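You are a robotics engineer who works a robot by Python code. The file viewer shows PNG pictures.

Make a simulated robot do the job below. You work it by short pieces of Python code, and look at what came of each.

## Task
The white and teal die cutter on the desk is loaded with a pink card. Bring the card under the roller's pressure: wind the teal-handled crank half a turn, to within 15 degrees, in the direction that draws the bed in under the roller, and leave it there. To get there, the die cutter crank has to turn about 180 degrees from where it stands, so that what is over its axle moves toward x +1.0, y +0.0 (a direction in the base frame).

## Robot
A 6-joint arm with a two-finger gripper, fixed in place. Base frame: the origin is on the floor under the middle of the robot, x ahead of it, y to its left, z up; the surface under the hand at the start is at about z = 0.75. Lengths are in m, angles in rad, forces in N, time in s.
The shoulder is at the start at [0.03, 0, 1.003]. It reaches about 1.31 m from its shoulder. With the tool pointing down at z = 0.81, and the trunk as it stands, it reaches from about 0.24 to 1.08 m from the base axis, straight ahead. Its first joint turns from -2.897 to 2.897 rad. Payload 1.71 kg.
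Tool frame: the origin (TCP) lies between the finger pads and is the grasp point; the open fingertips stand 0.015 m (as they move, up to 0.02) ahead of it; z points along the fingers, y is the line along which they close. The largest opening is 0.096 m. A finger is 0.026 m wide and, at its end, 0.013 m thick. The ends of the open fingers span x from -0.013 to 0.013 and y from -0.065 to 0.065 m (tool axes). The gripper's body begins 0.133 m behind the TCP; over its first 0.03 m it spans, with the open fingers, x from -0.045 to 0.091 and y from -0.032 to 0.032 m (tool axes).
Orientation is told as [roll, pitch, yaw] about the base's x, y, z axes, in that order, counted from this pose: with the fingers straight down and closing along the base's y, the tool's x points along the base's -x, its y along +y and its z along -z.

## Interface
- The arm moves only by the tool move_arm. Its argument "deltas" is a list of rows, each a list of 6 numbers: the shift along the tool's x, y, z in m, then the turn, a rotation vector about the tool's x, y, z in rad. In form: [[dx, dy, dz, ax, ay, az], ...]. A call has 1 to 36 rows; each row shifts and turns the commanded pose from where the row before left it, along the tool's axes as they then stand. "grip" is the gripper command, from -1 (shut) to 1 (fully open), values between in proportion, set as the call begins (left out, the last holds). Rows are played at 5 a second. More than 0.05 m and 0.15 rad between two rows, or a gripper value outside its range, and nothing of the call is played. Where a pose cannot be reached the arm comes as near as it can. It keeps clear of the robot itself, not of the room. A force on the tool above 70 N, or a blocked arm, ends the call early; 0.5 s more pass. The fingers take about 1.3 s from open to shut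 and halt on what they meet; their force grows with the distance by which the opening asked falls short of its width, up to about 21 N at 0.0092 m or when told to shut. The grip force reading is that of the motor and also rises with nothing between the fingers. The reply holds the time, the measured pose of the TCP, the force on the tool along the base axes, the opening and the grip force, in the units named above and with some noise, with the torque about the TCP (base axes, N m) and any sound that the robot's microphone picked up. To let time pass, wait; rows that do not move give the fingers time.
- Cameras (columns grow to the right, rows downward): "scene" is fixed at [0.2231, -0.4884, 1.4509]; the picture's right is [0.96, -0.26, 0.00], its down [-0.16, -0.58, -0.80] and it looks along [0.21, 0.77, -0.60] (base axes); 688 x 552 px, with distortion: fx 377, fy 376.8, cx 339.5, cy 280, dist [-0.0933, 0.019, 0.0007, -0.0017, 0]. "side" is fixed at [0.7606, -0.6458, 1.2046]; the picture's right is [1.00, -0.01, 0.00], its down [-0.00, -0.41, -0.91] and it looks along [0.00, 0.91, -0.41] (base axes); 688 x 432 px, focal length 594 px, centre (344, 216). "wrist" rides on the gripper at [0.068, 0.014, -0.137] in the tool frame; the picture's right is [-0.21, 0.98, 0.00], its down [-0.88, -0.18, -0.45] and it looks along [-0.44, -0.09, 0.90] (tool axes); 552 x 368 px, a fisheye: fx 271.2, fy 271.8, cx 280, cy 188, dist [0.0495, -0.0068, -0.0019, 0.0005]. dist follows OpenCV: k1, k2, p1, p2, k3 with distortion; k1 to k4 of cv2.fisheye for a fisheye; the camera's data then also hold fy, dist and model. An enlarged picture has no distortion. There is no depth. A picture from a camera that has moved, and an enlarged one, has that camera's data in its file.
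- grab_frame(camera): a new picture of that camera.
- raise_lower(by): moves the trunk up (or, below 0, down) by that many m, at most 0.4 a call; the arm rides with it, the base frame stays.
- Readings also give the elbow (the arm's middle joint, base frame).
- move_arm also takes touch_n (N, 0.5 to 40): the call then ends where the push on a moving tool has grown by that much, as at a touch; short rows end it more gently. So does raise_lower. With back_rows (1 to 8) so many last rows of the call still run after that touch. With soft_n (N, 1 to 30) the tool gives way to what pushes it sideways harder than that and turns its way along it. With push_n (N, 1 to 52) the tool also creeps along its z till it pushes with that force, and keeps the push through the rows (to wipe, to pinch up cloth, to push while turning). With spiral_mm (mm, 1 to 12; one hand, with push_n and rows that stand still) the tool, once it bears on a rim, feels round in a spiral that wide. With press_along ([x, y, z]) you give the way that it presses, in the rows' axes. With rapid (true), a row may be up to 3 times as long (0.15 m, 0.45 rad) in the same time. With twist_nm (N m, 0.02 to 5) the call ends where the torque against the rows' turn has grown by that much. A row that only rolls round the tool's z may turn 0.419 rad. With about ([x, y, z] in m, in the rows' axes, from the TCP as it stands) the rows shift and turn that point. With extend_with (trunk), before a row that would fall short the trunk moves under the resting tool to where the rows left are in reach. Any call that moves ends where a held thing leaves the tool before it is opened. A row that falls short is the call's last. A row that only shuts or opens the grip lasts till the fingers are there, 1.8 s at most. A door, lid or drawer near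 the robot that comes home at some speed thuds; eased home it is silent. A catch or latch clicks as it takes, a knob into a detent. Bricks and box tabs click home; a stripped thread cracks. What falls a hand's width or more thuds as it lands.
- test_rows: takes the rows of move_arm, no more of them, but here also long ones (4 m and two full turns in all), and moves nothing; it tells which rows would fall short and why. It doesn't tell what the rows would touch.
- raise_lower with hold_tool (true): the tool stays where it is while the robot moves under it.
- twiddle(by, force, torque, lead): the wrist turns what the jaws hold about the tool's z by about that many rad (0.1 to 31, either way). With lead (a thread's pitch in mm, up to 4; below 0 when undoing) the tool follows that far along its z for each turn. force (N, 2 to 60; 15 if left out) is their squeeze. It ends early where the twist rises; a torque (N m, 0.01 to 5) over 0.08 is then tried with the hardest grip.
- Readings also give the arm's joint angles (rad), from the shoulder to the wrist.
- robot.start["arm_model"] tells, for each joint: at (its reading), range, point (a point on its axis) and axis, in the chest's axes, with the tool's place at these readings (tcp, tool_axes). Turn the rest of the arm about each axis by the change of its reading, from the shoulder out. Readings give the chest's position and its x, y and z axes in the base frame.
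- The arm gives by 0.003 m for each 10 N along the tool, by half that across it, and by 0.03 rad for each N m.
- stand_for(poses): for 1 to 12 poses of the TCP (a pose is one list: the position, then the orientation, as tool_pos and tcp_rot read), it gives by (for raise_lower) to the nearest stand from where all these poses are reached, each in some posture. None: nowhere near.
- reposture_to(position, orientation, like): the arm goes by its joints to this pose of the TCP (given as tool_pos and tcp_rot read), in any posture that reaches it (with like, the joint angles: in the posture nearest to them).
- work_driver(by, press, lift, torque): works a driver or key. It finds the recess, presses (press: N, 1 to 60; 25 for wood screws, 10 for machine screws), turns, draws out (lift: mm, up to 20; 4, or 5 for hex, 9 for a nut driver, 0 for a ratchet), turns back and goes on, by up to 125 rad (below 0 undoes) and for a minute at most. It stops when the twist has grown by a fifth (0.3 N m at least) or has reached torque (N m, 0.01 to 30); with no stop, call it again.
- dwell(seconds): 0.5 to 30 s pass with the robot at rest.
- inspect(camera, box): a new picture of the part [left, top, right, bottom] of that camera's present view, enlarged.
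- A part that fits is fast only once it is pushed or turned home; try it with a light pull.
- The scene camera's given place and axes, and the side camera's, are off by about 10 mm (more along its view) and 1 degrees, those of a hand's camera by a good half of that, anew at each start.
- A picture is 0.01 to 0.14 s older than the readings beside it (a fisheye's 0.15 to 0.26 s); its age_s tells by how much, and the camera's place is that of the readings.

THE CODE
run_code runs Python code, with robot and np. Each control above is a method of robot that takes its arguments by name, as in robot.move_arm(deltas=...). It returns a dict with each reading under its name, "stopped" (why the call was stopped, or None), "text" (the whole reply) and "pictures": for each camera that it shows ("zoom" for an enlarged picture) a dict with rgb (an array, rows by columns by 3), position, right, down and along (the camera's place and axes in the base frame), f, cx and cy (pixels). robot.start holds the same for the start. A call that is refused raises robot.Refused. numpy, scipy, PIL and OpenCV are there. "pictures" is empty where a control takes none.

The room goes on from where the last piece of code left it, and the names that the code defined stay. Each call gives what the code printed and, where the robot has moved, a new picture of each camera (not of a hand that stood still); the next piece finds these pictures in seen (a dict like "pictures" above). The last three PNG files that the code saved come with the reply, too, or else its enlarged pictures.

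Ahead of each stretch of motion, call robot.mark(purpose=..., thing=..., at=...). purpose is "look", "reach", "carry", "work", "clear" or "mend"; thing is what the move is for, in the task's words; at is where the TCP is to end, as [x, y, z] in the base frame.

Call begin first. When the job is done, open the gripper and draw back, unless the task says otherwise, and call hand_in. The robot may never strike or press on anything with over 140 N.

Request:
begin()

```text
The code runs in /workdir/runs/start0.
t: 0.0
tool_pos: [0.4225, 0.2326, 1.0064]
tcp_rot: [0.002, 0.001, 0.0]
force: [-0.7, -0.8, -0.7]
moment: [0.01, 0.0, -0.01]
finger_gap: 0.096
grip_force: 0.1
joint angles: [-0.555, -0.117, 0.0, 2.103, -0.007, 1.557, 0.555]
elbow: [-0.0215, -0.0292, 1.5026]
trunk travel left (down, up): [-0.17, 0.22]
chest position: [0.0154, -0.0003, 1.0031]
chest axes: [[0.9999, 0.0, -0.0156], [0.0, 1.0, 0.0], [0.0156, 0.0, 0.9999]]
at 0 s; pictures: scene, wrist, side
```

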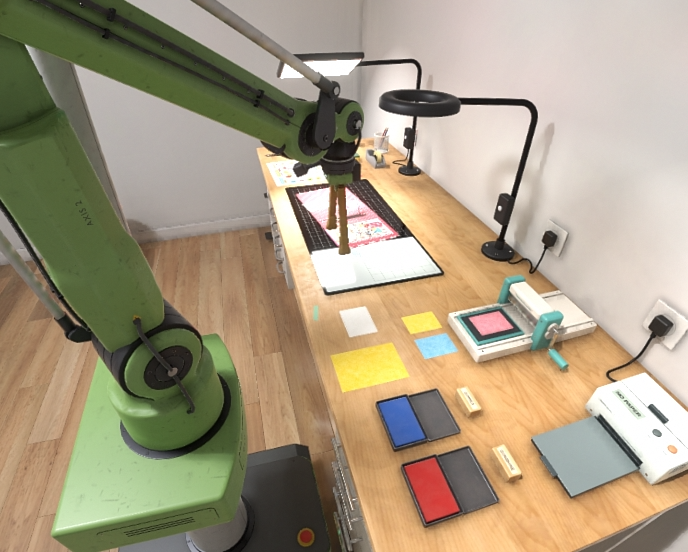

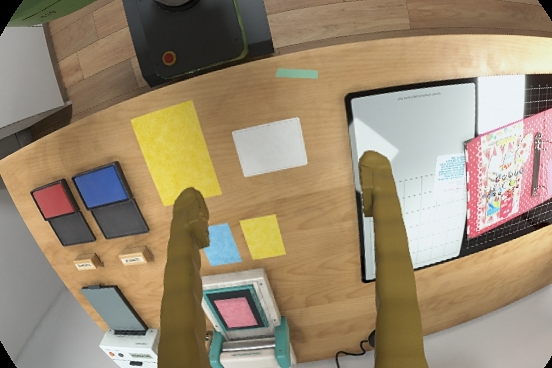

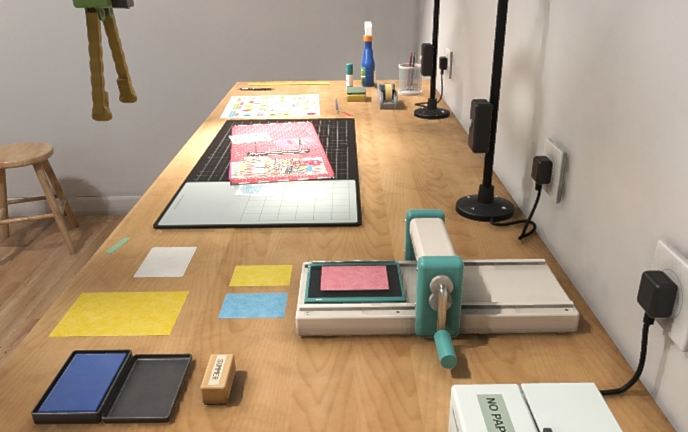

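```python
import numpy as np, json
from PIL import Image
print(robot.start.keys())
print(robot.start['arm_model'])
for k,v in robot.start['pictures'].items():
    print(k,{a:b for a,b in v.items() if a!='rgb'})
a=robot.inspect(camera='side',box=[380,230,500,380])
b=robot.inspect(camera='scene',box=[490,280,600,390])
for r in (a,b):
    print(r['text'])
    print({a:b for a,b in r['pictures']['zoom'].items() if a!='rgb'}, r['pictures']['zoom']['rgb'].shape)
zs=a['pictures']['zoom'];zc=b['pictures']['zoom']
```

```text
dict_keys(['stopped', 'text', 't', 'tool_pos', 'tcp_rot', 'force', 'moment', 'finger_gap', 'grip_force', 'joint angles', 'elbow', 'trunk travel left (down, up)', 'chest position', 'chest axes', 'pictures', 'arm_model'])
{'at': [-0.55519, -0.11729, 0.0, 2.10382, -0.00646, 1.55753, 0.55484], 'range': [[-2.86234, 2.86234], [-0.90757, 1.46608], [0.0, 0.0], [0.48869, 2.9147], [-2.86234, 2.86234], [-2.00713, 2.00713], [-3.00197, 3.00197]], 'point': [[0.0172, 0.0, -0.1773], [0.0144, 0.0, 0.0006], [-0.0028, -0.0093, 0.1491], [-0.043, -0.0309, 0.4956], [0.2979, 0.1784, 0.2667], [0.3829, 0.2311, 0.268], [0.3848, 0.2312, 0.2031]], 'axis': [[0.0156, 0.0, -0.9999], [0.0, 0.0, 0.0], [0.0, 0.0, 0.0], [0.0, 0.0, 0.0], [0.8497, 0.5271, 0.0132], [-0.527, 0.8498, -0.0146], [0.0302, 0.0015, -0.9996]], 'slides': [False, False, False, False, False, False, False], 'tcp': [0.3905, 0.2315, 0.0161], 'tool_axes': [[-0.9996, -0.0004, -0.0302], [-0.0004, 1.0, 0.0015], [0.0302, 0.0015, -0.9996]]}
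scene {'position': array([ 0.2231, -0.4884,  1.4509]), 'right': array([ 0.9645, -0.2642,  0.    ]), 'down': array([-0.1593, -0.5818, -0.7976]), 'along': array([ 0.2107,  0.7693, -0.6032]), 'f': 377.0, 'cx': 339.5, 'cy': 280.0, 'fy': 376.8, 'dist': array([-0.0933,  0.019 ,  0.0007, -0.0017,  0.    ]), 'model': 'radial', 'age_s': 0.097}
wrist {'position': array([0.3549, 0.2441, 1.144 ]), 'right': array([0.2048, 0.9788, 0.0015]), 'down': array([ 0.8768, -0.1842,  0.444 ]), 'along': array([ 0.4349, -0.0896, -0.896 ]), 'f': 271.2, 'cx': 280.0, 'cy': 188.0, 'fy': 271.8, 'dist': array([ 0.0495, -0.0068, -0.0019,  0.0005]), 'model': 'fisheye', 'age_s': 0.203}
side {'position': array([ 0.7606, -0.6458,  1.2046]), 'right': array([ 1.   , -0.005,  0.   ]), 'down': array([-0.002, -0.408, -0.913]), 'along': array([ 0.0045,  0.913 , -0.408 ]), 'f': 593.5, 'cx': 344.0, 'cy': 216.0, 'age_s': 0.124}
2.88 times; it has an f, cx and cy of its own
{'position': array([ 0.7606, -0.6458,  1.2046]), 'right': array([ 1.   , -0.005,  0.   ]), 'down': array([-0.002, -0.408, -0.913]), 'along': array([ 0.0045,  0.913 , -0.408 ]), 'f': 1709.2, 'cx': 67.5, 'cy': -40.3, 'age_s': 0.124} (432, 688, 3)
4.71 times; it has an f, cx and cy of its own
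{'position': array([ 0.2231, -0.4884,  1.4509]), 'right': array([ 0.9645, -0.2642,  0.    ]), 'down': array([-0.1593, -0.5818, -0.7976]), 'along': array([ 0.2107,  0.7693, -0.6032]), 'f': 1776.4, 'cx': -665.9, 'cy': 0.8, 'age_s': 0.097} (548, 688, 3)
at 0 s; pictures: 002_zoom.png, 003_zoom.png
```

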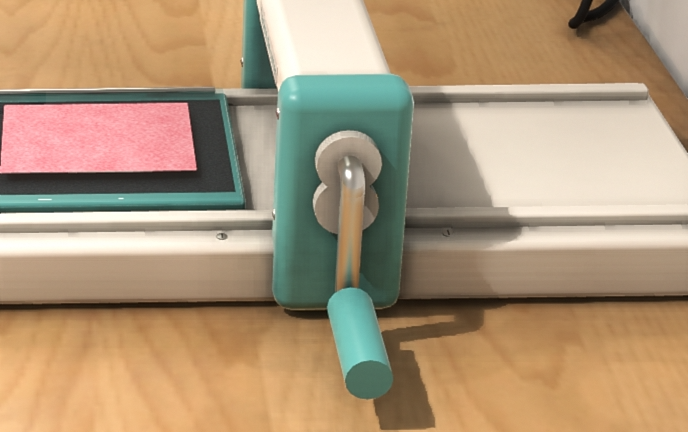

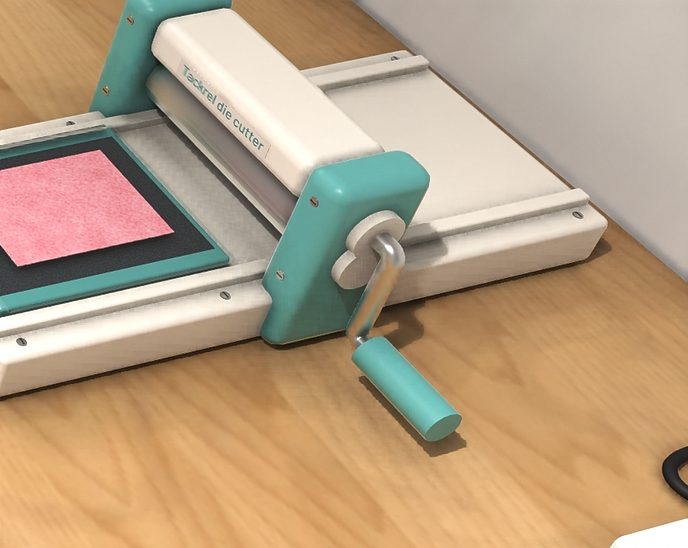

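```python
a=robot.inspect(camera='side',box=[395,270,495,372])
b=robot.inspect(camera='scene',box=[522,312,586,378])
zs2=a['pictures']['zoom'];zc2=b['pictures']['zoom']
for z in (zs2,zc2): print({a:b for a,b in z.items() if a!='rgb'}, z['rgb'].shape)
c=robot.inspect(camera='wrist',box=[150,250,310,368]); zw=c['pictures']['zoom']
print({a:b for a,b in zw.items() if a!='rgb'})
```

```text
{'position': array([ 0.7606, -0.6458,  1.2046]), 'right': array([ 1.   , -0.005,  0.   ]), 'down': array([-0.002, -0.408, -0.913]), 'along': array([ 0.0045,  0.913 , -0.408 ]), 'f': 2513.5, 'cx': -83.8, 'cy': -228.7, 'age_s': 0.124} (432, 688, 3)
{'position': array([ 0.2231, -0.4884,  1.4509]), 'right': array([ 0.9645, -0.2642,  0.    ]), 'down': array([-0.1593, -0.5818, -0.7976]), 'along': array([ 0.2107,  0.7693, -0.6032]), 'f': 2951.2, 'cx': -1402.9, 'cy': -256.7, 'age_s': 0.097} (548, 688, 3)
{'position': array([0.3549, 0.2441, 1.144 ]), 'right': array([0.2048, 0.9788, 0.0015]), 'down': array([ 0.8768, -0.1842,  0.444 ]), 'along': array([ 0.4349, -0.0896, -0.896 ]), 'f': 760.7, 'cx': 454.8, 'cy': -126.8, 'age_s': 0.203}
at 0 s; pictures: 004_zoom.png, 005_zoom.png, 006_zoom.png
```

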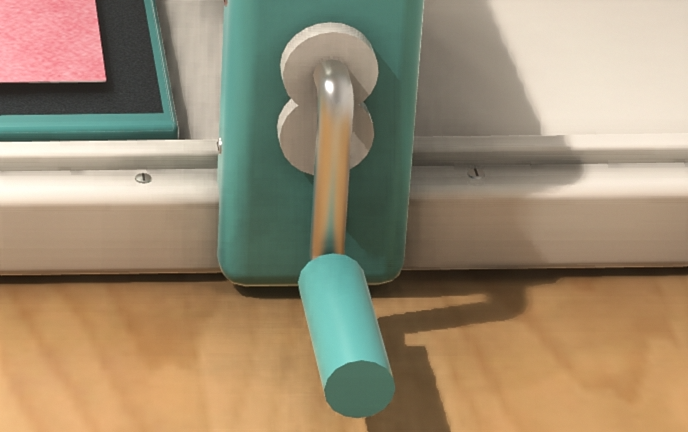

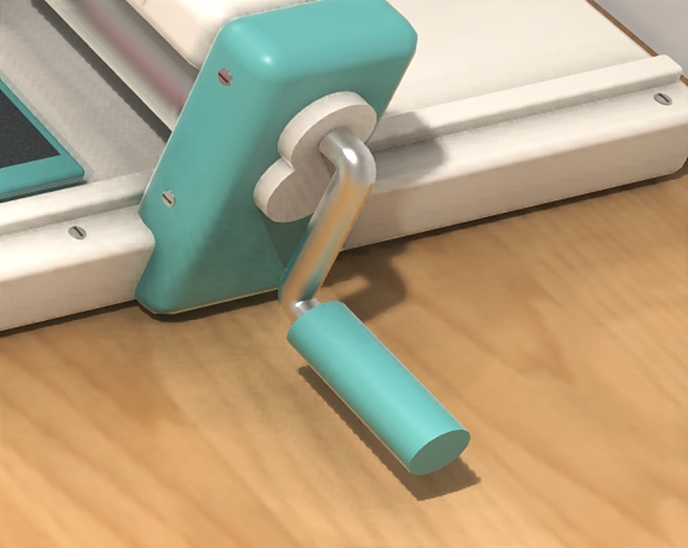

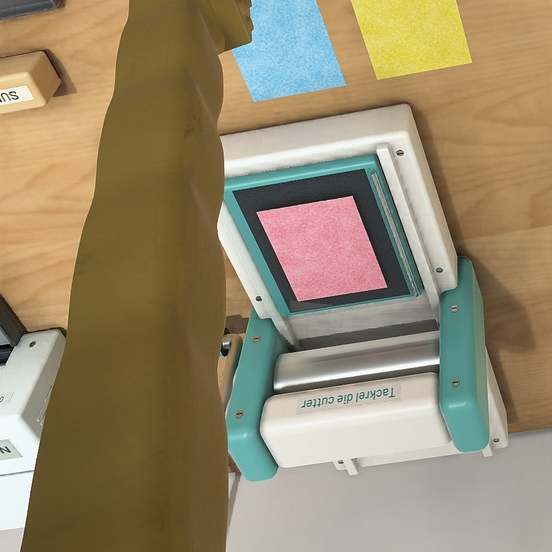

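```python
import cv2
def ray(c,uv):
    u,v=uv
    if 'model' in c and c.get('dist') is not None:
        K=np.array([[c['f'],0,c['cx']],[0,c.get('fy',c['f']),c['cy']],[0,0,1]])
        p=np.array([[[u,v]]],float)
        if c['model']=='fisheye': x,y=cv2.fisheye.undistortPoints(p,K,np.array(c['dist'],float))[0,0]
        else: x,y=cv2.undistortPoints(p,K,np.array(c['dist'],float))[0,0]
    else: x=(u-c['cx'])/c['f'];y=(v-c['cy'])/c['f']
    d=x*np.array(c['right'])+y*np.array(c['down'])+np.array(c['along'])
    return np.array(c['position'],float),d/np.linalg.norm(d)
def tri(*obs):
    A=np.zeros((3,3));b=np.zeros(3);rs=[ray(*o) for o in obs]
    for o,d in rs:
        M=np.eye(3)-np.outer(d,d);A+=M;b+=M@o
    p=np.linalg.solve(A,b)
    return p,[round(float(np.linalg.norm(np.cross(p-o,d))),4) for o,d in rs]
def onz(c,uv,z):
    o,d=ray(c,uv);return o+d*(z-o[2])/d[2]
np.set_printoptions(precision=4,suppress=True)
P=robot.start['pictures']
print('handle end',tri((zs2,(359,389)),(zc2,(440,452))))
print('handle start',tri((zs2,(331,279)),(zc2,(317,323))))
print('hub',tri((zs2,(330,71)),(zc2,(332,141))))
print('bend',tri((zs2,(336,100)),(zc2,(357,170))))
print('screwL',tri((zs2,(143,178)),(zc2,(78,232))))
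print('card nr',tri((zs,(197,170)),(zc,(174,233)),(zw,(298,301))))
print('card fr',tri((zs,(188,102)),(zc,(103,150)),(zw,(387,287))))
print('card nl',tri((zs,(0,173)),(zc,(17,266)),(zw,(257,211))))
print('yellow',[tri((P['side'],a),(P['scene'],b),(P['wrist'],c)) for a,b,c in [((82,293),(331,355),(192,100)),((188,291),(394,342),(221,194)),((171,334),(409,376),(168,206)),((51,336),(342,392),(131,119))]])
print('white',[tri((P['side'],a),(P['scene'],b),(P['wrist'],c)) for a,b,c in [((153,248),(339,310),(298,117)),((197,247),(366,306),(307,164)),((183,276),(377,331),(243,177)),((135,277),(348,337),(232,131))]])
```

```text
handle end (array([ 0.8834, -0.0924,  0.7735]), [0.0, 0.0])
handle start (array([ 0.8837, -0.042 ,  0.7737]), [0.0002, 0.0002])
hub (array([ 0.8828, -0.0212,  0.8308]), [0.0001, 0.0001])
bend (array([ 0.8833, -0.0318,  0.8282]), [0.0007, 0.0007])
screwL (array([0.8336, 0.0052, 0.7782]), [0.0009, 0.0009])
card nr (array([0.8231, 0.035 , 0.7974]), [0.0031, 0.0035, 0.004])
card fr (array([0.8235, 0.0993, 0.7977]), [0.0032, 0.003, 0.0026])
card nl (array([0.732 , 0.0354, 0.7964]), [0.0036, 0.0043, 0.0043])
yellow [(array([0.3743, 0.1112, 0.748 ]), [0.0058, 0.0093, 0.0058]), (array([0.5337, 0.1096, 0.7514]), [0.0044, 0.0055, 0.0031]), (array([0.5346, 0.0059, 0.7471]), [0.0034, 0.0076, 0.0065]), (array([0.374 , 0.0025, 0.7472]), [0.0067, 0.0103, 0.0067])]
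white [(array([0.4355, 0.2596, 0.7484]), [0.0079, 0.0118, 0.0063]), (array([0.5118, 0.2586, 0.7491]), [0.0061, 0.0089, 0.0047]), (array([0.5107, 0.1564, 0.7507]), [0.0072, 0.0104, 0.0061]), (array([0.4345, 0.1591, 0.7471]), [0.0075, 0.0117, 0.0071])]
at 0 s; pictures: none, as the robot has not moved
```

```python
from scipy.spatial.transform import Rotation as Rot, Slerp
print('lamp base',tri((P['side'],(485,205)),(P['scene'],(497,249))))
base=tri((P['side'],(485,205)),(P['scene'],(497,249)))[0]
o,d=ray(P['scene'],(533,103)); t=np.dot(base[:2]-o[:2],d[:2])/np.dot(d[:2],d[:2]); top=o+t*d; print('top',top)
for uv in [(420,100),(380,100),(460,100),(420,113)]: print(onz(P['scene'],uv,top[2]))
print('laminator',tri((P['side'],(453,386)),(P['scene'],(597,389))))
print('cheek top',tri((zs,(288,84)),(zc,(328,180))))
# die cutter's heading
for c,a,b in [(zs,(0,303),(688,295)),(zc,(0,397),(590,262))]:
    p,q=onz(c,a,0.752),onz(c,b,0.752);print(p,q,np.degrees(np.arctan2(*(q-p)[[1,0]])))
R0=np.diag([-1.,1,-1])
def Rm(rpy): return Rot.from_euler('xyz',rpy).as_matrix()@R0
def rows_for(p,R,poses):
    rows=[]
    for q,S in poses:
        rows.append(list(map(float,np.r_[R.T@(q-p),Rot.from_matrix(R.T@S).as_rotvec()])));p,R=q,S
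    return rows
p0=np.array(robot.start['tool_pos']);Rs=Rm(robot.start['tcp_rot'])
Rg=Rm([0,0,np.pi/2])
pre=np.array([0.883,-0.071,0.86])
def bez(ps,s):
    ps=[np.array(p,float) for p in ps]
    while len(ps)>1: ps=[a*(1-s)+b*s for a,b in zip(ps[:-1],ps[1:])]
    return ps[0]
N=20
sl=Slerp([0,1],Rot.from_matrix([Rs,Rg]))
poses=[]
for i in range(1,N+1):
    u=i/N; s=0.5*u+0.5*(3*u*u-2*u**3)
    poses.append((bez([p0,[0.58,0.09,1.0],[0.883,-0.08,1.0],pre],s),sl(min(1,s/0.88)).as_matrix()))
rows=rows_for(p0,Rs,poses)
print(np.array([p for p,_ in poses]))
print(np.linalg.norm(np.array(rows)[:,:3],axis=1).max(),np.linalg.norm(np.array(rows)[:,3:],axis=1).max())
print(robot.test_rows(deltas=rows)['text'])
print(robot.stand_for(poses=[[0.883,-0.071,0.775,0,0,np.pi/2],[0.827,-0.071,0.83,0,0,np.pi/2],[0.883,-0.071,0.89,0,0,np.pi/2],[0.86,-0.09,1.0,0,0,np.pi/2]])['text'])
```

```text
lamp base (array([1.044 , 0.4249, 0.7528]), [0.0038, 0.0038])
top [1.0375 0.4307 1.2399]
[0.7229 0.5061 1.2399]
[0.6146 0.527  1.2399]
[0.8369 0.4891 1.2399]
[0.6562 0.3661 1.2399]
laminator (array([ 0.8685, -0.1862,  0.8161]), [0.0014, 0.0014])
cheek top (array([ 0.8581, -0.0017,  0.8589]), [0.0005, 0.0005])
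[ 0.7335 -0.0096  0.752 ] [ 1.0436 -0.0051  0.752 ] 0.8407842983983091
[ 0.7033 -0.0048  0.752 ] [ 1.0662 -0.0063  0.752 ] -0.2436003134194453
[[ 0.4364  0.2203  1.0059]
 [ 0.4544  0.2049  1.0052]
 [ 0.4766  0.1868  1.0044]
 [ 0.5028  0.1664  1.0034]
 [ 0.5327  0.144   1.0021]
 [ 0.5658  0.1203  1.0002]
 [ 0.6012  0.0958  0.9976]
 [ 0.638   0.0711  0.9941]
 [ 0.6753  0.0469  0.9894]
 [ 0.7118  0.0239  0.9833]
 [ 0.7465  0.0027  0.9756]
 [ 0.7783 -0.0162  0.9663]
 [ 0.8064 -0.0325  0.9554]
 [ 0.8302 -0.0458  0.9429]
 [ 0.8493 -0.0561  0.9292]
 [ 0.8636 -0.0634  0.9147]
 [ 0.8734 -0.0681  0.8998]
 [ 0.8794 -0.0706  0.8852]
 [ 0.8823 -0.0713  0.8717]
 [ 0.883  -0.071   0.86  ]]
0.044650883592178565 0.11133927412213218
every row is in reach
by: 0.1
at 0 s; pictures: scene, wrist, side
```

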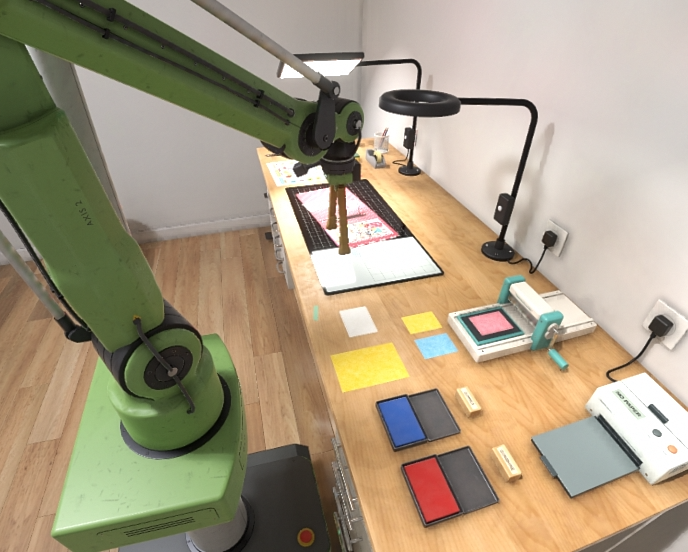

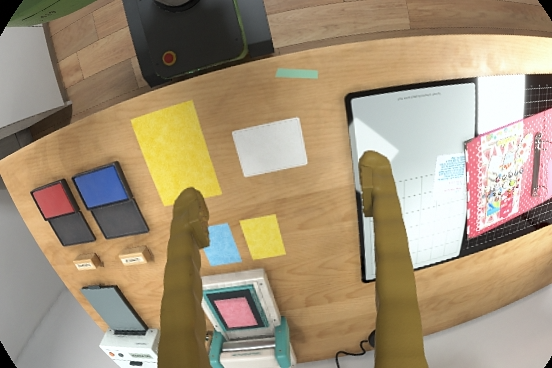

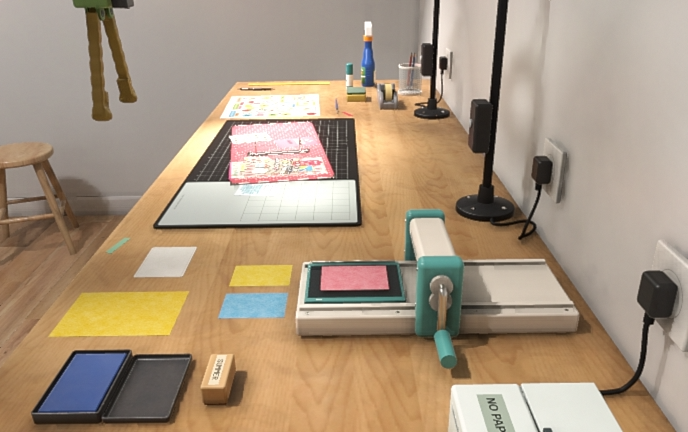

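```python
C=np.array([0.883,-0.071,0.833]);r=0.057
pp=[(pre,Rg)]+[(C+r*np.array([-np.sin(a),0,-np.cos(a)]),Rg) for a in np.linspace(0,np.pi,9)]+[(np.array([0.883,-0.071,0.95]),Rg),(np.array([0.82,-0.09,1.0]),Rg)]
print(robot.test_rows(deltas=rows_for(p0,Rs,pp))['text'])
for q in [[0.883,-0.071,0.775],[0.827,-0.071,0.83],[0.883,-0.071,0.89],[0.86,-0.09,1.0]]:
    print(q,robot.stand_for(poses=[q+[0,0,np.pi/2]])['text'])
```

```text
every row is in reach
[0.883, -0.071, 0.775] by: 0.0
[0.827, -0.071, 0.83] by: 0.0
[0.883, -0.071, 0.89] by: 0.1
[0.86, -0.09, 1.0] by: 0.1
at 0 s; pictures: scene, wrist, side
```

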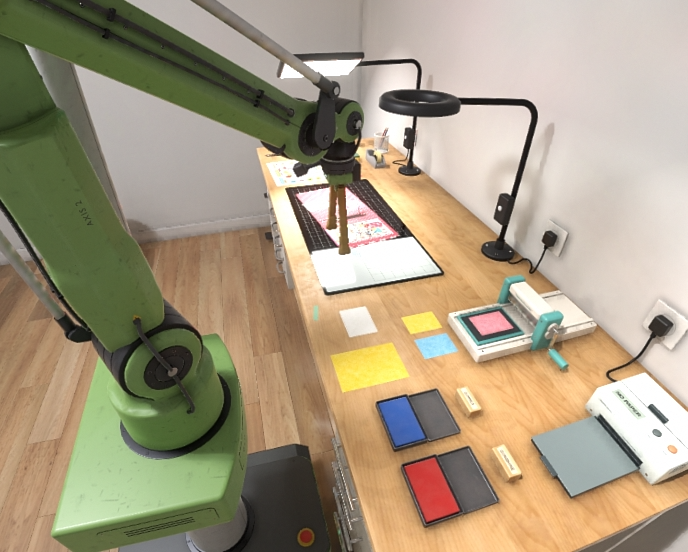

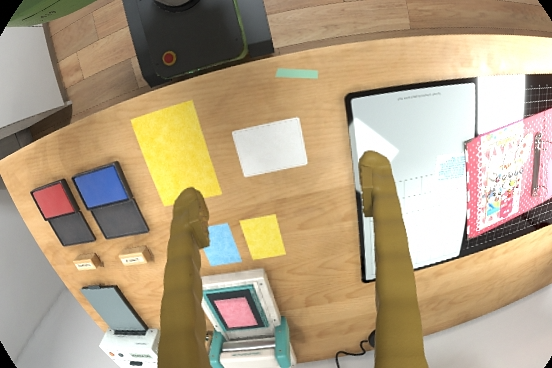

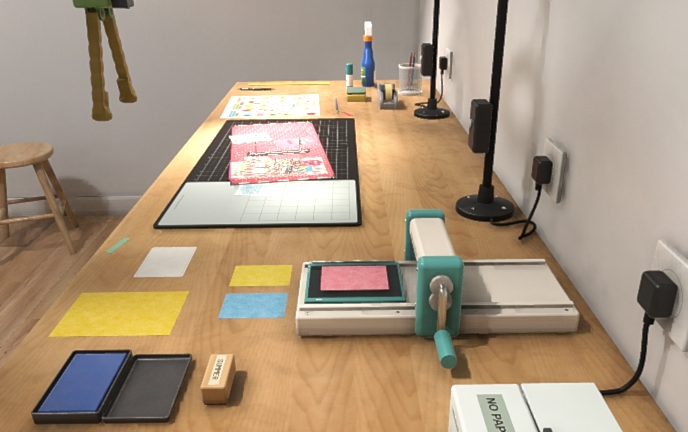

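```python
robot.mark(purpose='reach',thing='teal handle of the die cutter crank',at=[0.883,-0.071,0.778])
r1=robot.move_arm(deltas=rows,grip=0.1)
print(r1['text'])
cmd_p,cmd_R=poses[-1]
```

```text
t: 5.0
tool_pos: [0.8807, -0.0718, 0.8608]
tcp_rot: [-0.004, -0.002, 1.569]
force: [0.3, 0.6, 1.1]
moment: [-0.04, 0.0, -0.01]
finger_gap: 0.0532
grip_force: 0.0
joint angles: [0.087, 0.756, 0.0, 2.117, 0.003, 1.553, -1.656]
elbow: [0.3729, -0.0328, 1.3662]
joints allow a turn about the tool's z of: [4.538, -1.222]
trunk travel left (down, up): [-0.17, 0.22]
chest position: [0.0156, -0.0004, 1.0031]
chest axes: [[0.9999, 0.0001, -0.0157], [-0.0001, 1.0, 0.0], [0.0157, 0.0, 0.9999]]
at 5 s; pictures: scene, wrist, side
```

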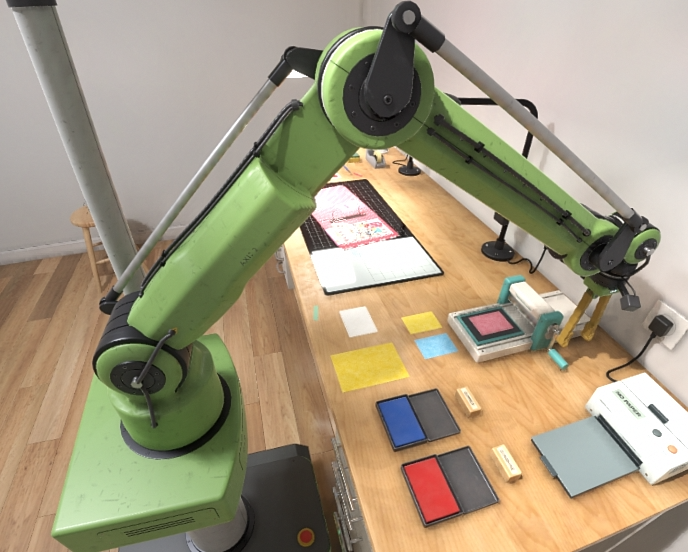

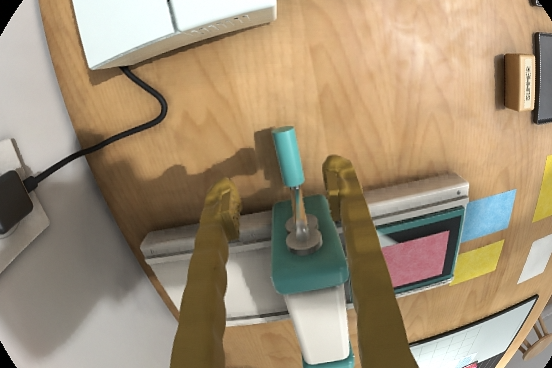

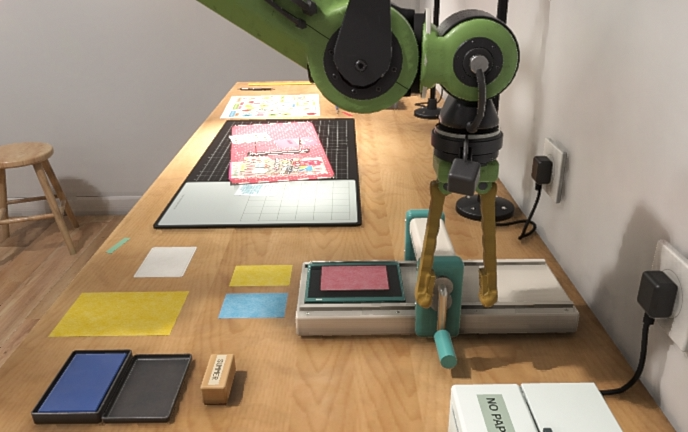

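```python
w1=robot.inspect(camera='wrist',box=[195,105,375,285])['pictures']['zoom']
s1=robot.inspect(camera='side',box=[390,260,520,372])['pictures']['zoom']
c1=robot.inspect(camera='scene',box=[525,300,610,378])['pictures']['zoom']
def proj(c,p):
    d=np.array(p)-c['position'];z=d@c['along']
    return np.array([c['cx']+c['f']*(d@c['right'])/z,c['cy']+c['f']*(d@c['down'])/z])
tp=np.array(r1['tool_pos'])
for n,c in (('w',w1),('s',s1),('c',c1)):
    print(n,{a:b for a,b in c.items() if a!='rgb'})
    print(' tcp',proj(c,tp),'tips',proj(c,tp+[-.0266,0,-.018]),proj(c,tp+[.0266,0,-.018]))
    print(' handle',proj(c,[0.8834,-0.0924,0.7735]),proj(c,[0.8837,-0.042,0.7737]),'hub',proj(c,[0.8828,-0.0212,0.8308]))
```

```text
w {'position': array([ 0.8666, -0.1405,  0.9988]), 'right': array([-0.9784,  0.2063, -0.0014]), 'down': array([0.184 , 0.8756, 0.4466]), 'along': array([ 0.0934,  0.4367, -0.8948]), 'f': 774.5, 'cx': 259.3, 'cy': 253.1, 'age_s': 0.184}
 tcp [262.1547 258.6902] tips [381.719  198.7641] [145.7115 244.0455]
 handle [237.8841  61.6578] [271.593  218.0421] hub [293.467  376.1884]
s {'position': array([ 0.7606, -0.6458,  1.2046]), 'right': array([ 1.   , -0.005,  0.   ]), 'down': array([-0.002, -0.408, -0.913]), 'along': array([ 0.0045,  0.913 , -0.408 ]), 'f': 2289.0, 'cx': -84.1, 'cy': -169.7, 'age_s': 0.105}
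 tcp [319.4952 103.8524] tips [224.5638 157.0634] [405.5757 156.5848]
 handle [318.9473 392.9386] [293.6541 292.1549] hub [292.728  103.0806]
c {'position': array([ 0.2231, -0.4884,  1.4509]), 'right': array([ 0.9645, -0.2642,  0.    ]), 'down': array([-0.1593, -0.5818, -0.7976]), 'along': array([ 0.2107,  0.7693, -0.6032]), 'f': 2484.5, 'cx': -1228.0, 'cy': -134.9, 'age_s': 0.078}
 tcp [369.9837 241.6799] tips [282.0399 295.5893] [415.0073 264.4621]
 handle [323.359  461.8041] [219.6376 353.5447] hub [232.4301 200.2298]
at 5 s; pictures: 018_zoom.png, 019_zoom.png, 020_zoom.png
```

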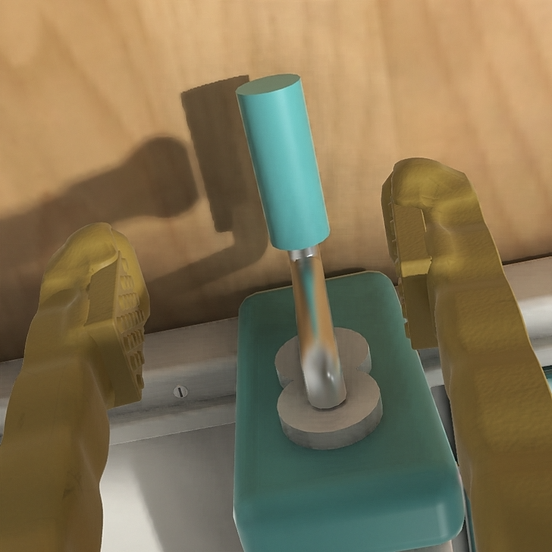

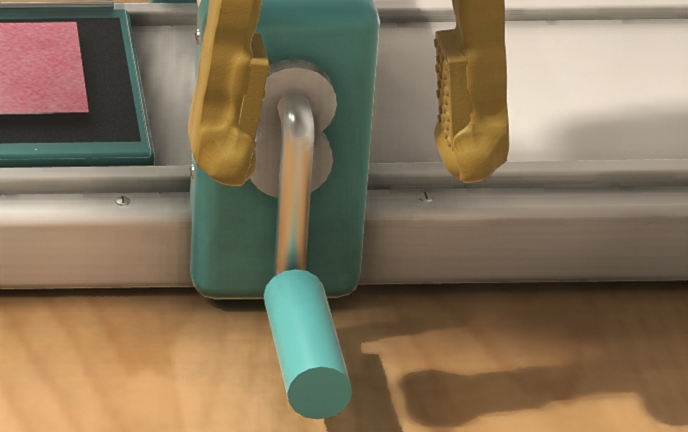

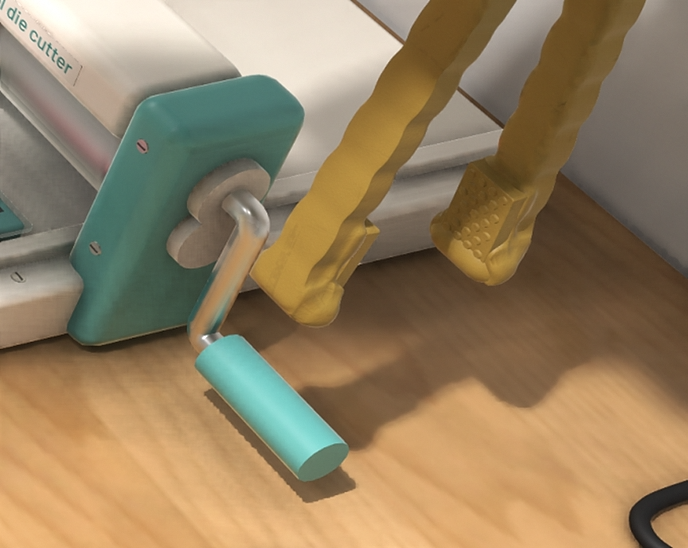

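```python
from scipy.optimize import least_squares
S1=dict(seen)
Rt0=Rm(robot.start['tcp_rot']);Rt1=Rm(r1['tcp_rot'])
# observation: (kind, cam, uv, Rtool)
def W(c,uv,R): return ('w',c,uv,R)
def Sd(c,uv): return ('s',c,uv,np.eye(3))
def Sc(c,uv): return ('c',c,uv,np.eye(3))
obs={
'hend':[Sd(zs2,(359,389)),Sc(zc2,(440,452)),W(w1,(268,85),Rt1)],
'hstart':[Sd(zs2,(331,279)),Sc(zc2,(317,323)),W(w1,(301,243),Rt1)],
'hub':[Sd(zs2,(329.5,73)),Sc(zc2,(333,141)),W(w1,(329,401),Rt1)],
'screwR':[Sd(zs2,(475,173)),W(w1,(181,392),Rt1)],
'cnr':[Sd(zs,(197,170)),Sc(zc,(174,233)),W(zw,(298,301),Rt0)],
'cfr':[Sd(zs,(188,102)),Sc(zc,(103,150)),W(zw,(387,287),Rt0)],
'cnl':[Sd(zs,(0,173)),Sc(zc,(17,266)),W(zw,(257,211),Rt0)],
'screwL':[Sd(zs2,(143,178)),Sc(zc2,(78,232)),W(zw,(258,298),Rt0)],
'sc1':[Sc(zc,(314,202)),W(zw,(239,413),Rt0)],
'sc2':[Sc(zc,(280,275)),W(zw,(256,338),Rt0)],
'sc3':[Sc(zc,(130,20)),W(zw,(456,383),Rt0)],
'sc4':[Sc(zc,(106,90)),W(zw,(455,308),Rt0)],
}
for i,(a,b,c) in enumerate([((82,293),(331,355),(192,100)),((188,291),(394,342),(221,194)),((171,334),(409,376),(168,206)),((51,336),(342,392),(131,119)),((153,248),(339,310),(298,117)),((197,247),(366,306),(307,164)),((183,276),(377,331),(243,177)),((135,277),(348,337),(232,131))]):
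    obs['p%d'%i]=[Sd(P['side'],a),Sc(P['scene'],b),W(P['wrist'],c,Rt0)]
def corr(o,x):
    k,c,uv,R=o;i={'s':0,'c':6,'w':12}[k]
    p,d=ray(c,uv)
    return p+R@x[i:i+3],Rot.from_rotvec(R@x[i+3:i+6]).apply(d)
def solve(obs,known):
    names=list(obs)
    X0=np.r_[np.zeros(18),np.concatenate([tri(*[(o[1],o[2]) for o in obs[n]])[0] for n in names])]
    def res(x):
        out=[x[0:3]/.008,x[3:6]/.012,x[6:9]/.008,x[9:12]/.012,x[12:15]/.004,x[15:18]/.007]
        for j,n in enumerate(names):
            p=x[18+3*j:21+3*j]
            for o in obs[n]:
                a,d=corr(o,x);v=(p-a)/np.linalg.norm(p-a)
                out.append(np.cross(v,d)*o[1]['f']/(1.0 if o[1]['f']<600 else 2.0))
            if n[0]=='p': out.append([(p[2]-0.7505)/.004])
        for p,o,sig in known:
            a,d=corr(o,x);v=(p-a)/np.linalg.norm(p-a);e=(v-d)*o[1]['f']
            out.append([e@o[1]['right']/sig[0],e@o[1]['down']/sig[1]])
        return np.concatenate(out)
    s=least_squares(res,X0,loss='soft_l1')
    return s.x,{n:s.x[18+3*j:21+3*j] for j,n in enumerate(names)},s.cost
known=[(tp,Sd(s1,(351,105)),(2,12)),(tp,Sc(c1,(398,240)),(8,12)),(tp,W(w1,(265,270),Rt1),(4,12))]
x,pts,cost=solve(obs,known)
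print(cost,x[:18].reshape(6,3))
for n in pts: print(n,pts[n])
```

```text
15.109979719918584 [[-0.0027  0.0012 -0.0005]
 [ 0.0051  0.0077  0.0049]
 [ 0.0071  0.0113 -0.0104]
 [-0.0082 -0.0031  0.0065]
 [ 0.0065  0.001   0.0006]
 [-0.0065  0.0047  0.0044]]
hend [ 0.8738 -0.0927  0.7784]
hstart [ 0.874  -0.0423  0.7783]
hub [ 0.8732 -0.0221  0.8342]
screwR [0.9232 0.0002 0.7862]
cnr [0.8142 0.0363 0.7976]
cfr [0.8144 0.0999 0.7983]
cnl [0.7238 0.0363 0.7969]
screwL [0.8232 0.0016 0.7845]
sc1 [ 0.8449 -0.004   0.8491]
sc2 [ 0.8449 -0.0042  0.7993]
sc3 [0.8444 0.1418 0.8491]
sc4 [0.8447 0.1416 0.7992]
p0 [0.3689 0.1109 0.7501]
p1 [0.5259 0.1102 0.7524]
p2 [0.5277 0.0069 0.7492]
p3 [0.3691 0.0031 0.7495]
p4 [0.4296 0.2574 0.7504]
p5 [0.5048 0.2572 0.751 ]
p6 [0.5048 0.1555 0.752 ]
p7 [0.4294 0.1578 0.7497]
at 5 s; pictures: none, as the robot has not moved
```

```python
g=np.array([0.8738,-0.069,0.7775])
p=np.array(r1['tool_pos']);Rc=Rm(r1['tcp_rot'])
ss=[0.15,0.38,0.62,0.82,0.94,1.0]
ps=[(p+(g-p)*np.array([min(1,s*1.5),min(1,s*1.5),s]),Rc) for s in ss]
robot.mark(purpose='reach',thing='teal handle of the die cutter crank',at=g.tolist())
r2=robot.move_arm(deltas=rows_for(p,Rc,ps))
print(r2['text'])
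if r2['stopped'] is None and np.linalg.norm(r2['force'])<5 and np.linalg.norm(np.array(r2['tool_pos'])-g)<0.004:
    r3=robot.move_arm(deltas=[[0]*6],grip=-1)
    print(r3['text'])
w2=robot.inspect(camera='wrist',box=[195,105,375,335])['pictures']['zoom']
s2=robot.inspect(camera='side',box=[390,260,520,380])['pictures']['zoom']
c2=robot.inspect(camera='scene',box=[525,300,610,378])['pictures']['zoom']
```

```text
t: 6.7
tool_pos: [0.874, -0.0698, 0.7772]
tcp_rot: [-0.004, -0.002, 1.569]
force: [-0.2, -0.4, -0.3]
moment: [-0.01, -0.01, -0.02]
finger_gap: 0.0532
grip_force: 0.1
joint angles: [0.084, 0.843, 0.0, 2.253, 0.003, 1.552, -1.655]
elbow: [0.3979, -0.0333, 1.3362]
joints allow a turn about the tool's z of: [4.538, -1.222]
trunk travel left (down, up): [-0.17, 0.22]
chest position: [0.0157, -0.0004, 1.0031]
chest axes: [[0.9999, 0.0, -0.0158], [-0.0001, 1.0, 0.0], [0.0158, 0.0, 0.9999]]
t: 7.6
tool_pos: [0.8759, -0.0693, 0.7787]
tcp_rot: [0.001, -0.001, 1.569]
force: [0.1, -0.3, 0.5]
mean force: [0.18, 0.11, -0.18]
moment: [0.01, 0.04, -0.04]
finger_gap: 0.0156
grip_force: 20.5
joint angles: [0.084, 0.845, 0.0, 2.251, 0.003, 1.555, -1.653]
elbow: [0.4037, -0.0323, 1.3369]
joints allow a turn about the tool's z of: [4.538, -1.222]
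trunk travel left (down, up): [-0.17, 0.22]
chest position: [0.0157, -0.0004, 1.0031]
chest axes: [[0.9999, 0.0, -0.0159], [0.0, 1.0, 0.0], [0.0159, 0.0, 0.9999]]
at 8 s; pictures: scene, wrist, side, 023_zoom.png, 024_zoom.png, 025_zoom.png
```

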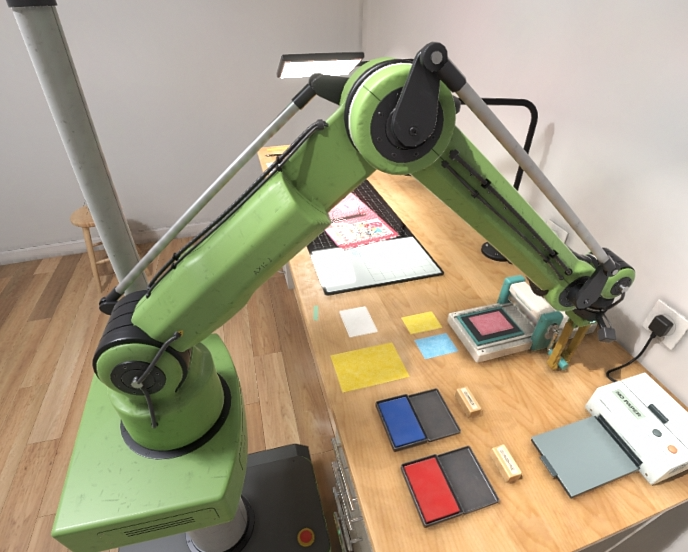

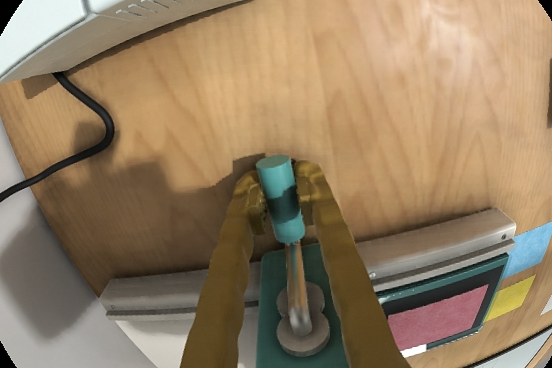

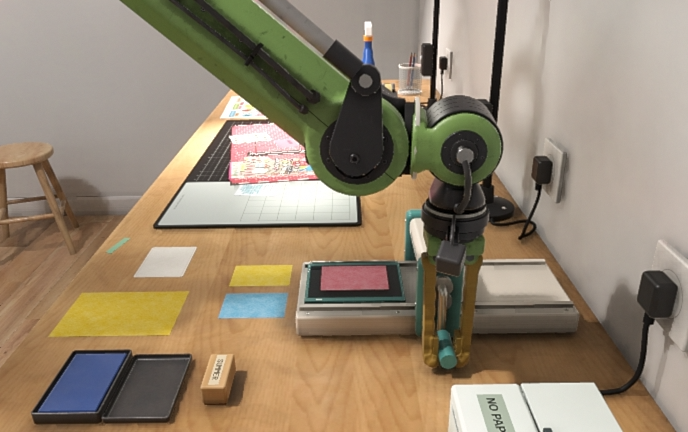

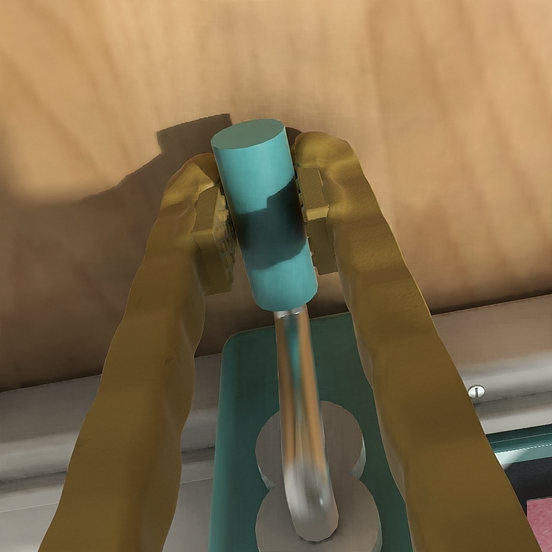

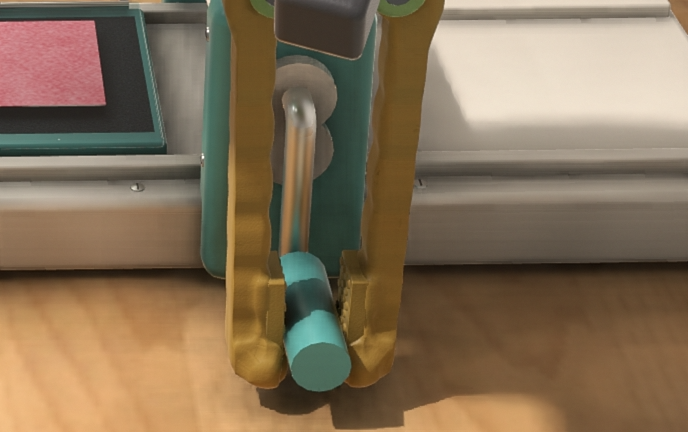

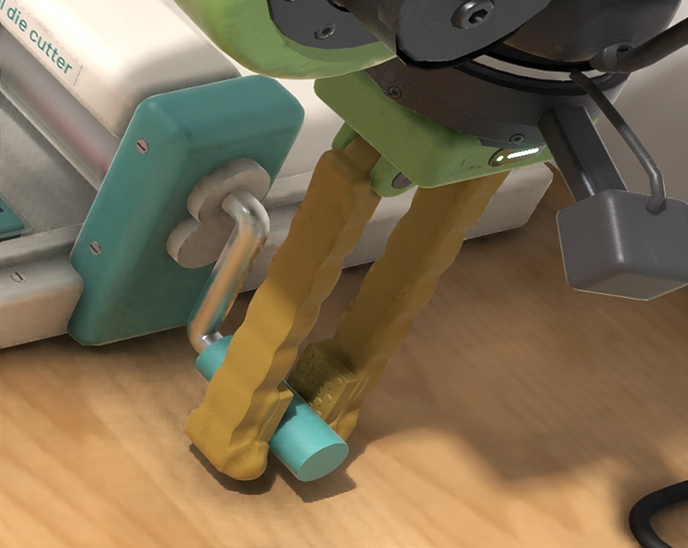

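```python
rad=0.056
C=g+np.array([0,0,rad])
def arc(a): 
    a=np.radians(a);return C+rad*np.array([-np.sin(a),0,-np.cos(a)])
Rc=Rm([-0.002,-0.001,1.569])
robot.mark(purpose='work',thing='die cutter crank',at=arc(180).tolist())
r4=robot.move_arm(deltas=rows_for(arc(0),Rc,[(arc(a),Rc) for a in np.linspace(0,90,13)[1:]]))
print(r4['text'],arc(90))
w3=robot.inspect(camera='wrist',box=[150,105,375,335])['pictures']['zoom']
s3=robot.inspect(camera='side',box=[330,240,500,360])['pictures']['zoom']
```

```text
t: 10.4
tool_pos: [0.8186, -0.0706, 0.8316]
tcp_rot: [0.005, -0.002, 1.569]
force: [0.7, 2.8, -7.9]
moment: [0.0, 0.11, 0.01]
finger_gap: 0.0156
grip_force: 20.6
joint angles: [0.091, 0.691, 0.0, 2.253, 0.002, 1.559, -1.662]
elbow: [0.3466, -0.0296, 1.3907]
joints allow a turn about the tool's z of: [4.538, -1.222]
trunk travel left (down, up): [-0.17, 0.22]
chest position: [0.0159, -0.0001, 1.0022]
chest axes: [[0.9999, 0.0, -0.0163], [0.0, 1.0, -0.0001], [0.0163, 0.0001, 0.9999]] [ 0.8178 -0.069   0.8335]
at 10 s; pictures: scene, wrist, side, 028_zoom.png, 029_zoom.png
```

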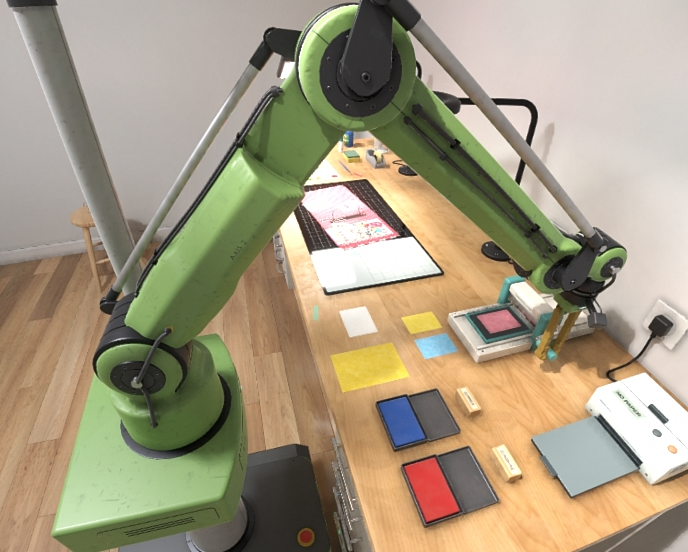

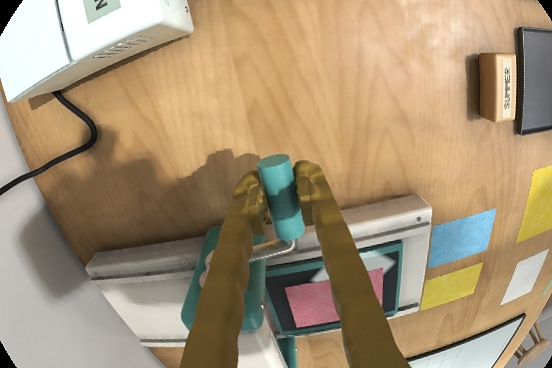

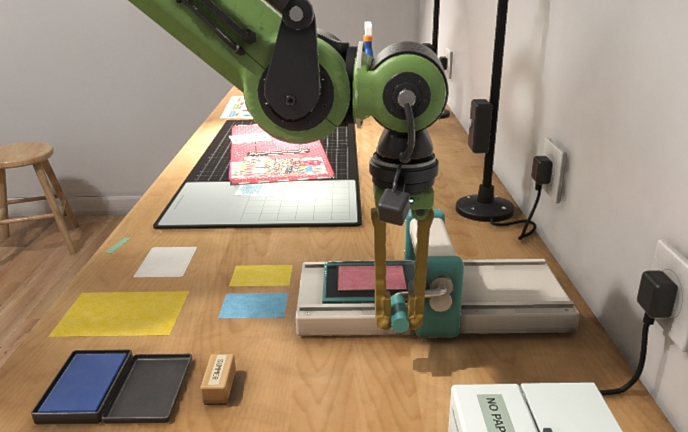

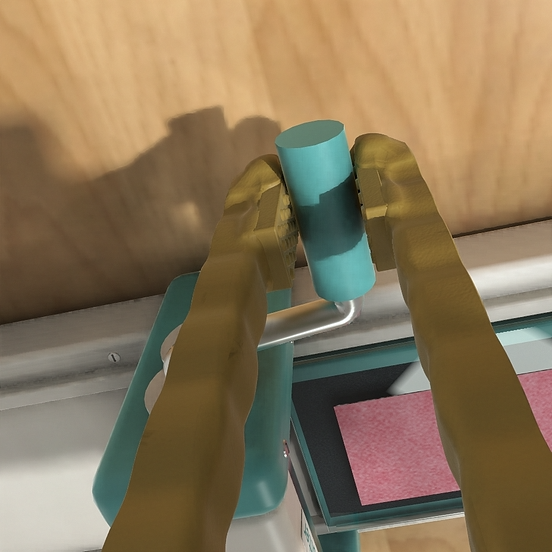

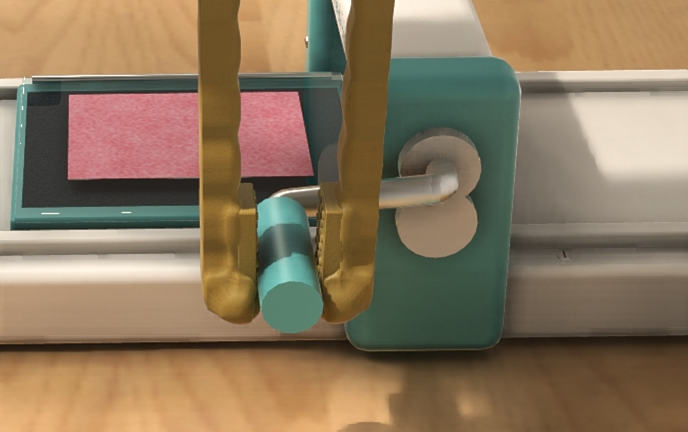

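```python
robot.mark(purpose='work',thing='die cutter crank',at=arc(181).tolist())
r5=robot.move_arm(deltas=rows_for(arc(90),Rc,[(arc(a),Rc) for a in np.linspace(90,181,13)[1:]]))
print(r5['text'],arc(181))
s4=robot.inspect(camera='side',box=[370,215,510,345])['pictures']['zoom']
c4=robot.inspect(camera='scene',box=[490,280,610,375])['pictures']['zoom']
```

```text
t: 13.2
tool_pos: [0.8739, -0.0709, 0.8931]
tcp_rot: [0.008, -0.001, 1.57]
force: [-6.4, 0.7, 1.3]
moment: [0.01, 0.18, -0.02]
finger_gap: 0.0156
grip_force: 20.7
joint angles: [0.086, 0.714, 0.0, 2.073, 0.002, 1.562, -1.655]
elbow: [0.3553, -0.0277, 1.3831]
joints allow a turn about the tool's z of: [4.538, -1.222]
trunk travel left (down, up): [-0.17, 0.22]
chest position: [0.0164, 0.0, 1.0033]
chest axes: [[0.9999, 0.0, -0.0155], [0.0, 1.0, 0.0], [0.0155, 0.0, 0.9999]] [ 0.8748 -0.069   0.8895]
at 13 s; pictures: scene, wrist, side, 032_zoom.png, 033_zoom.png
```

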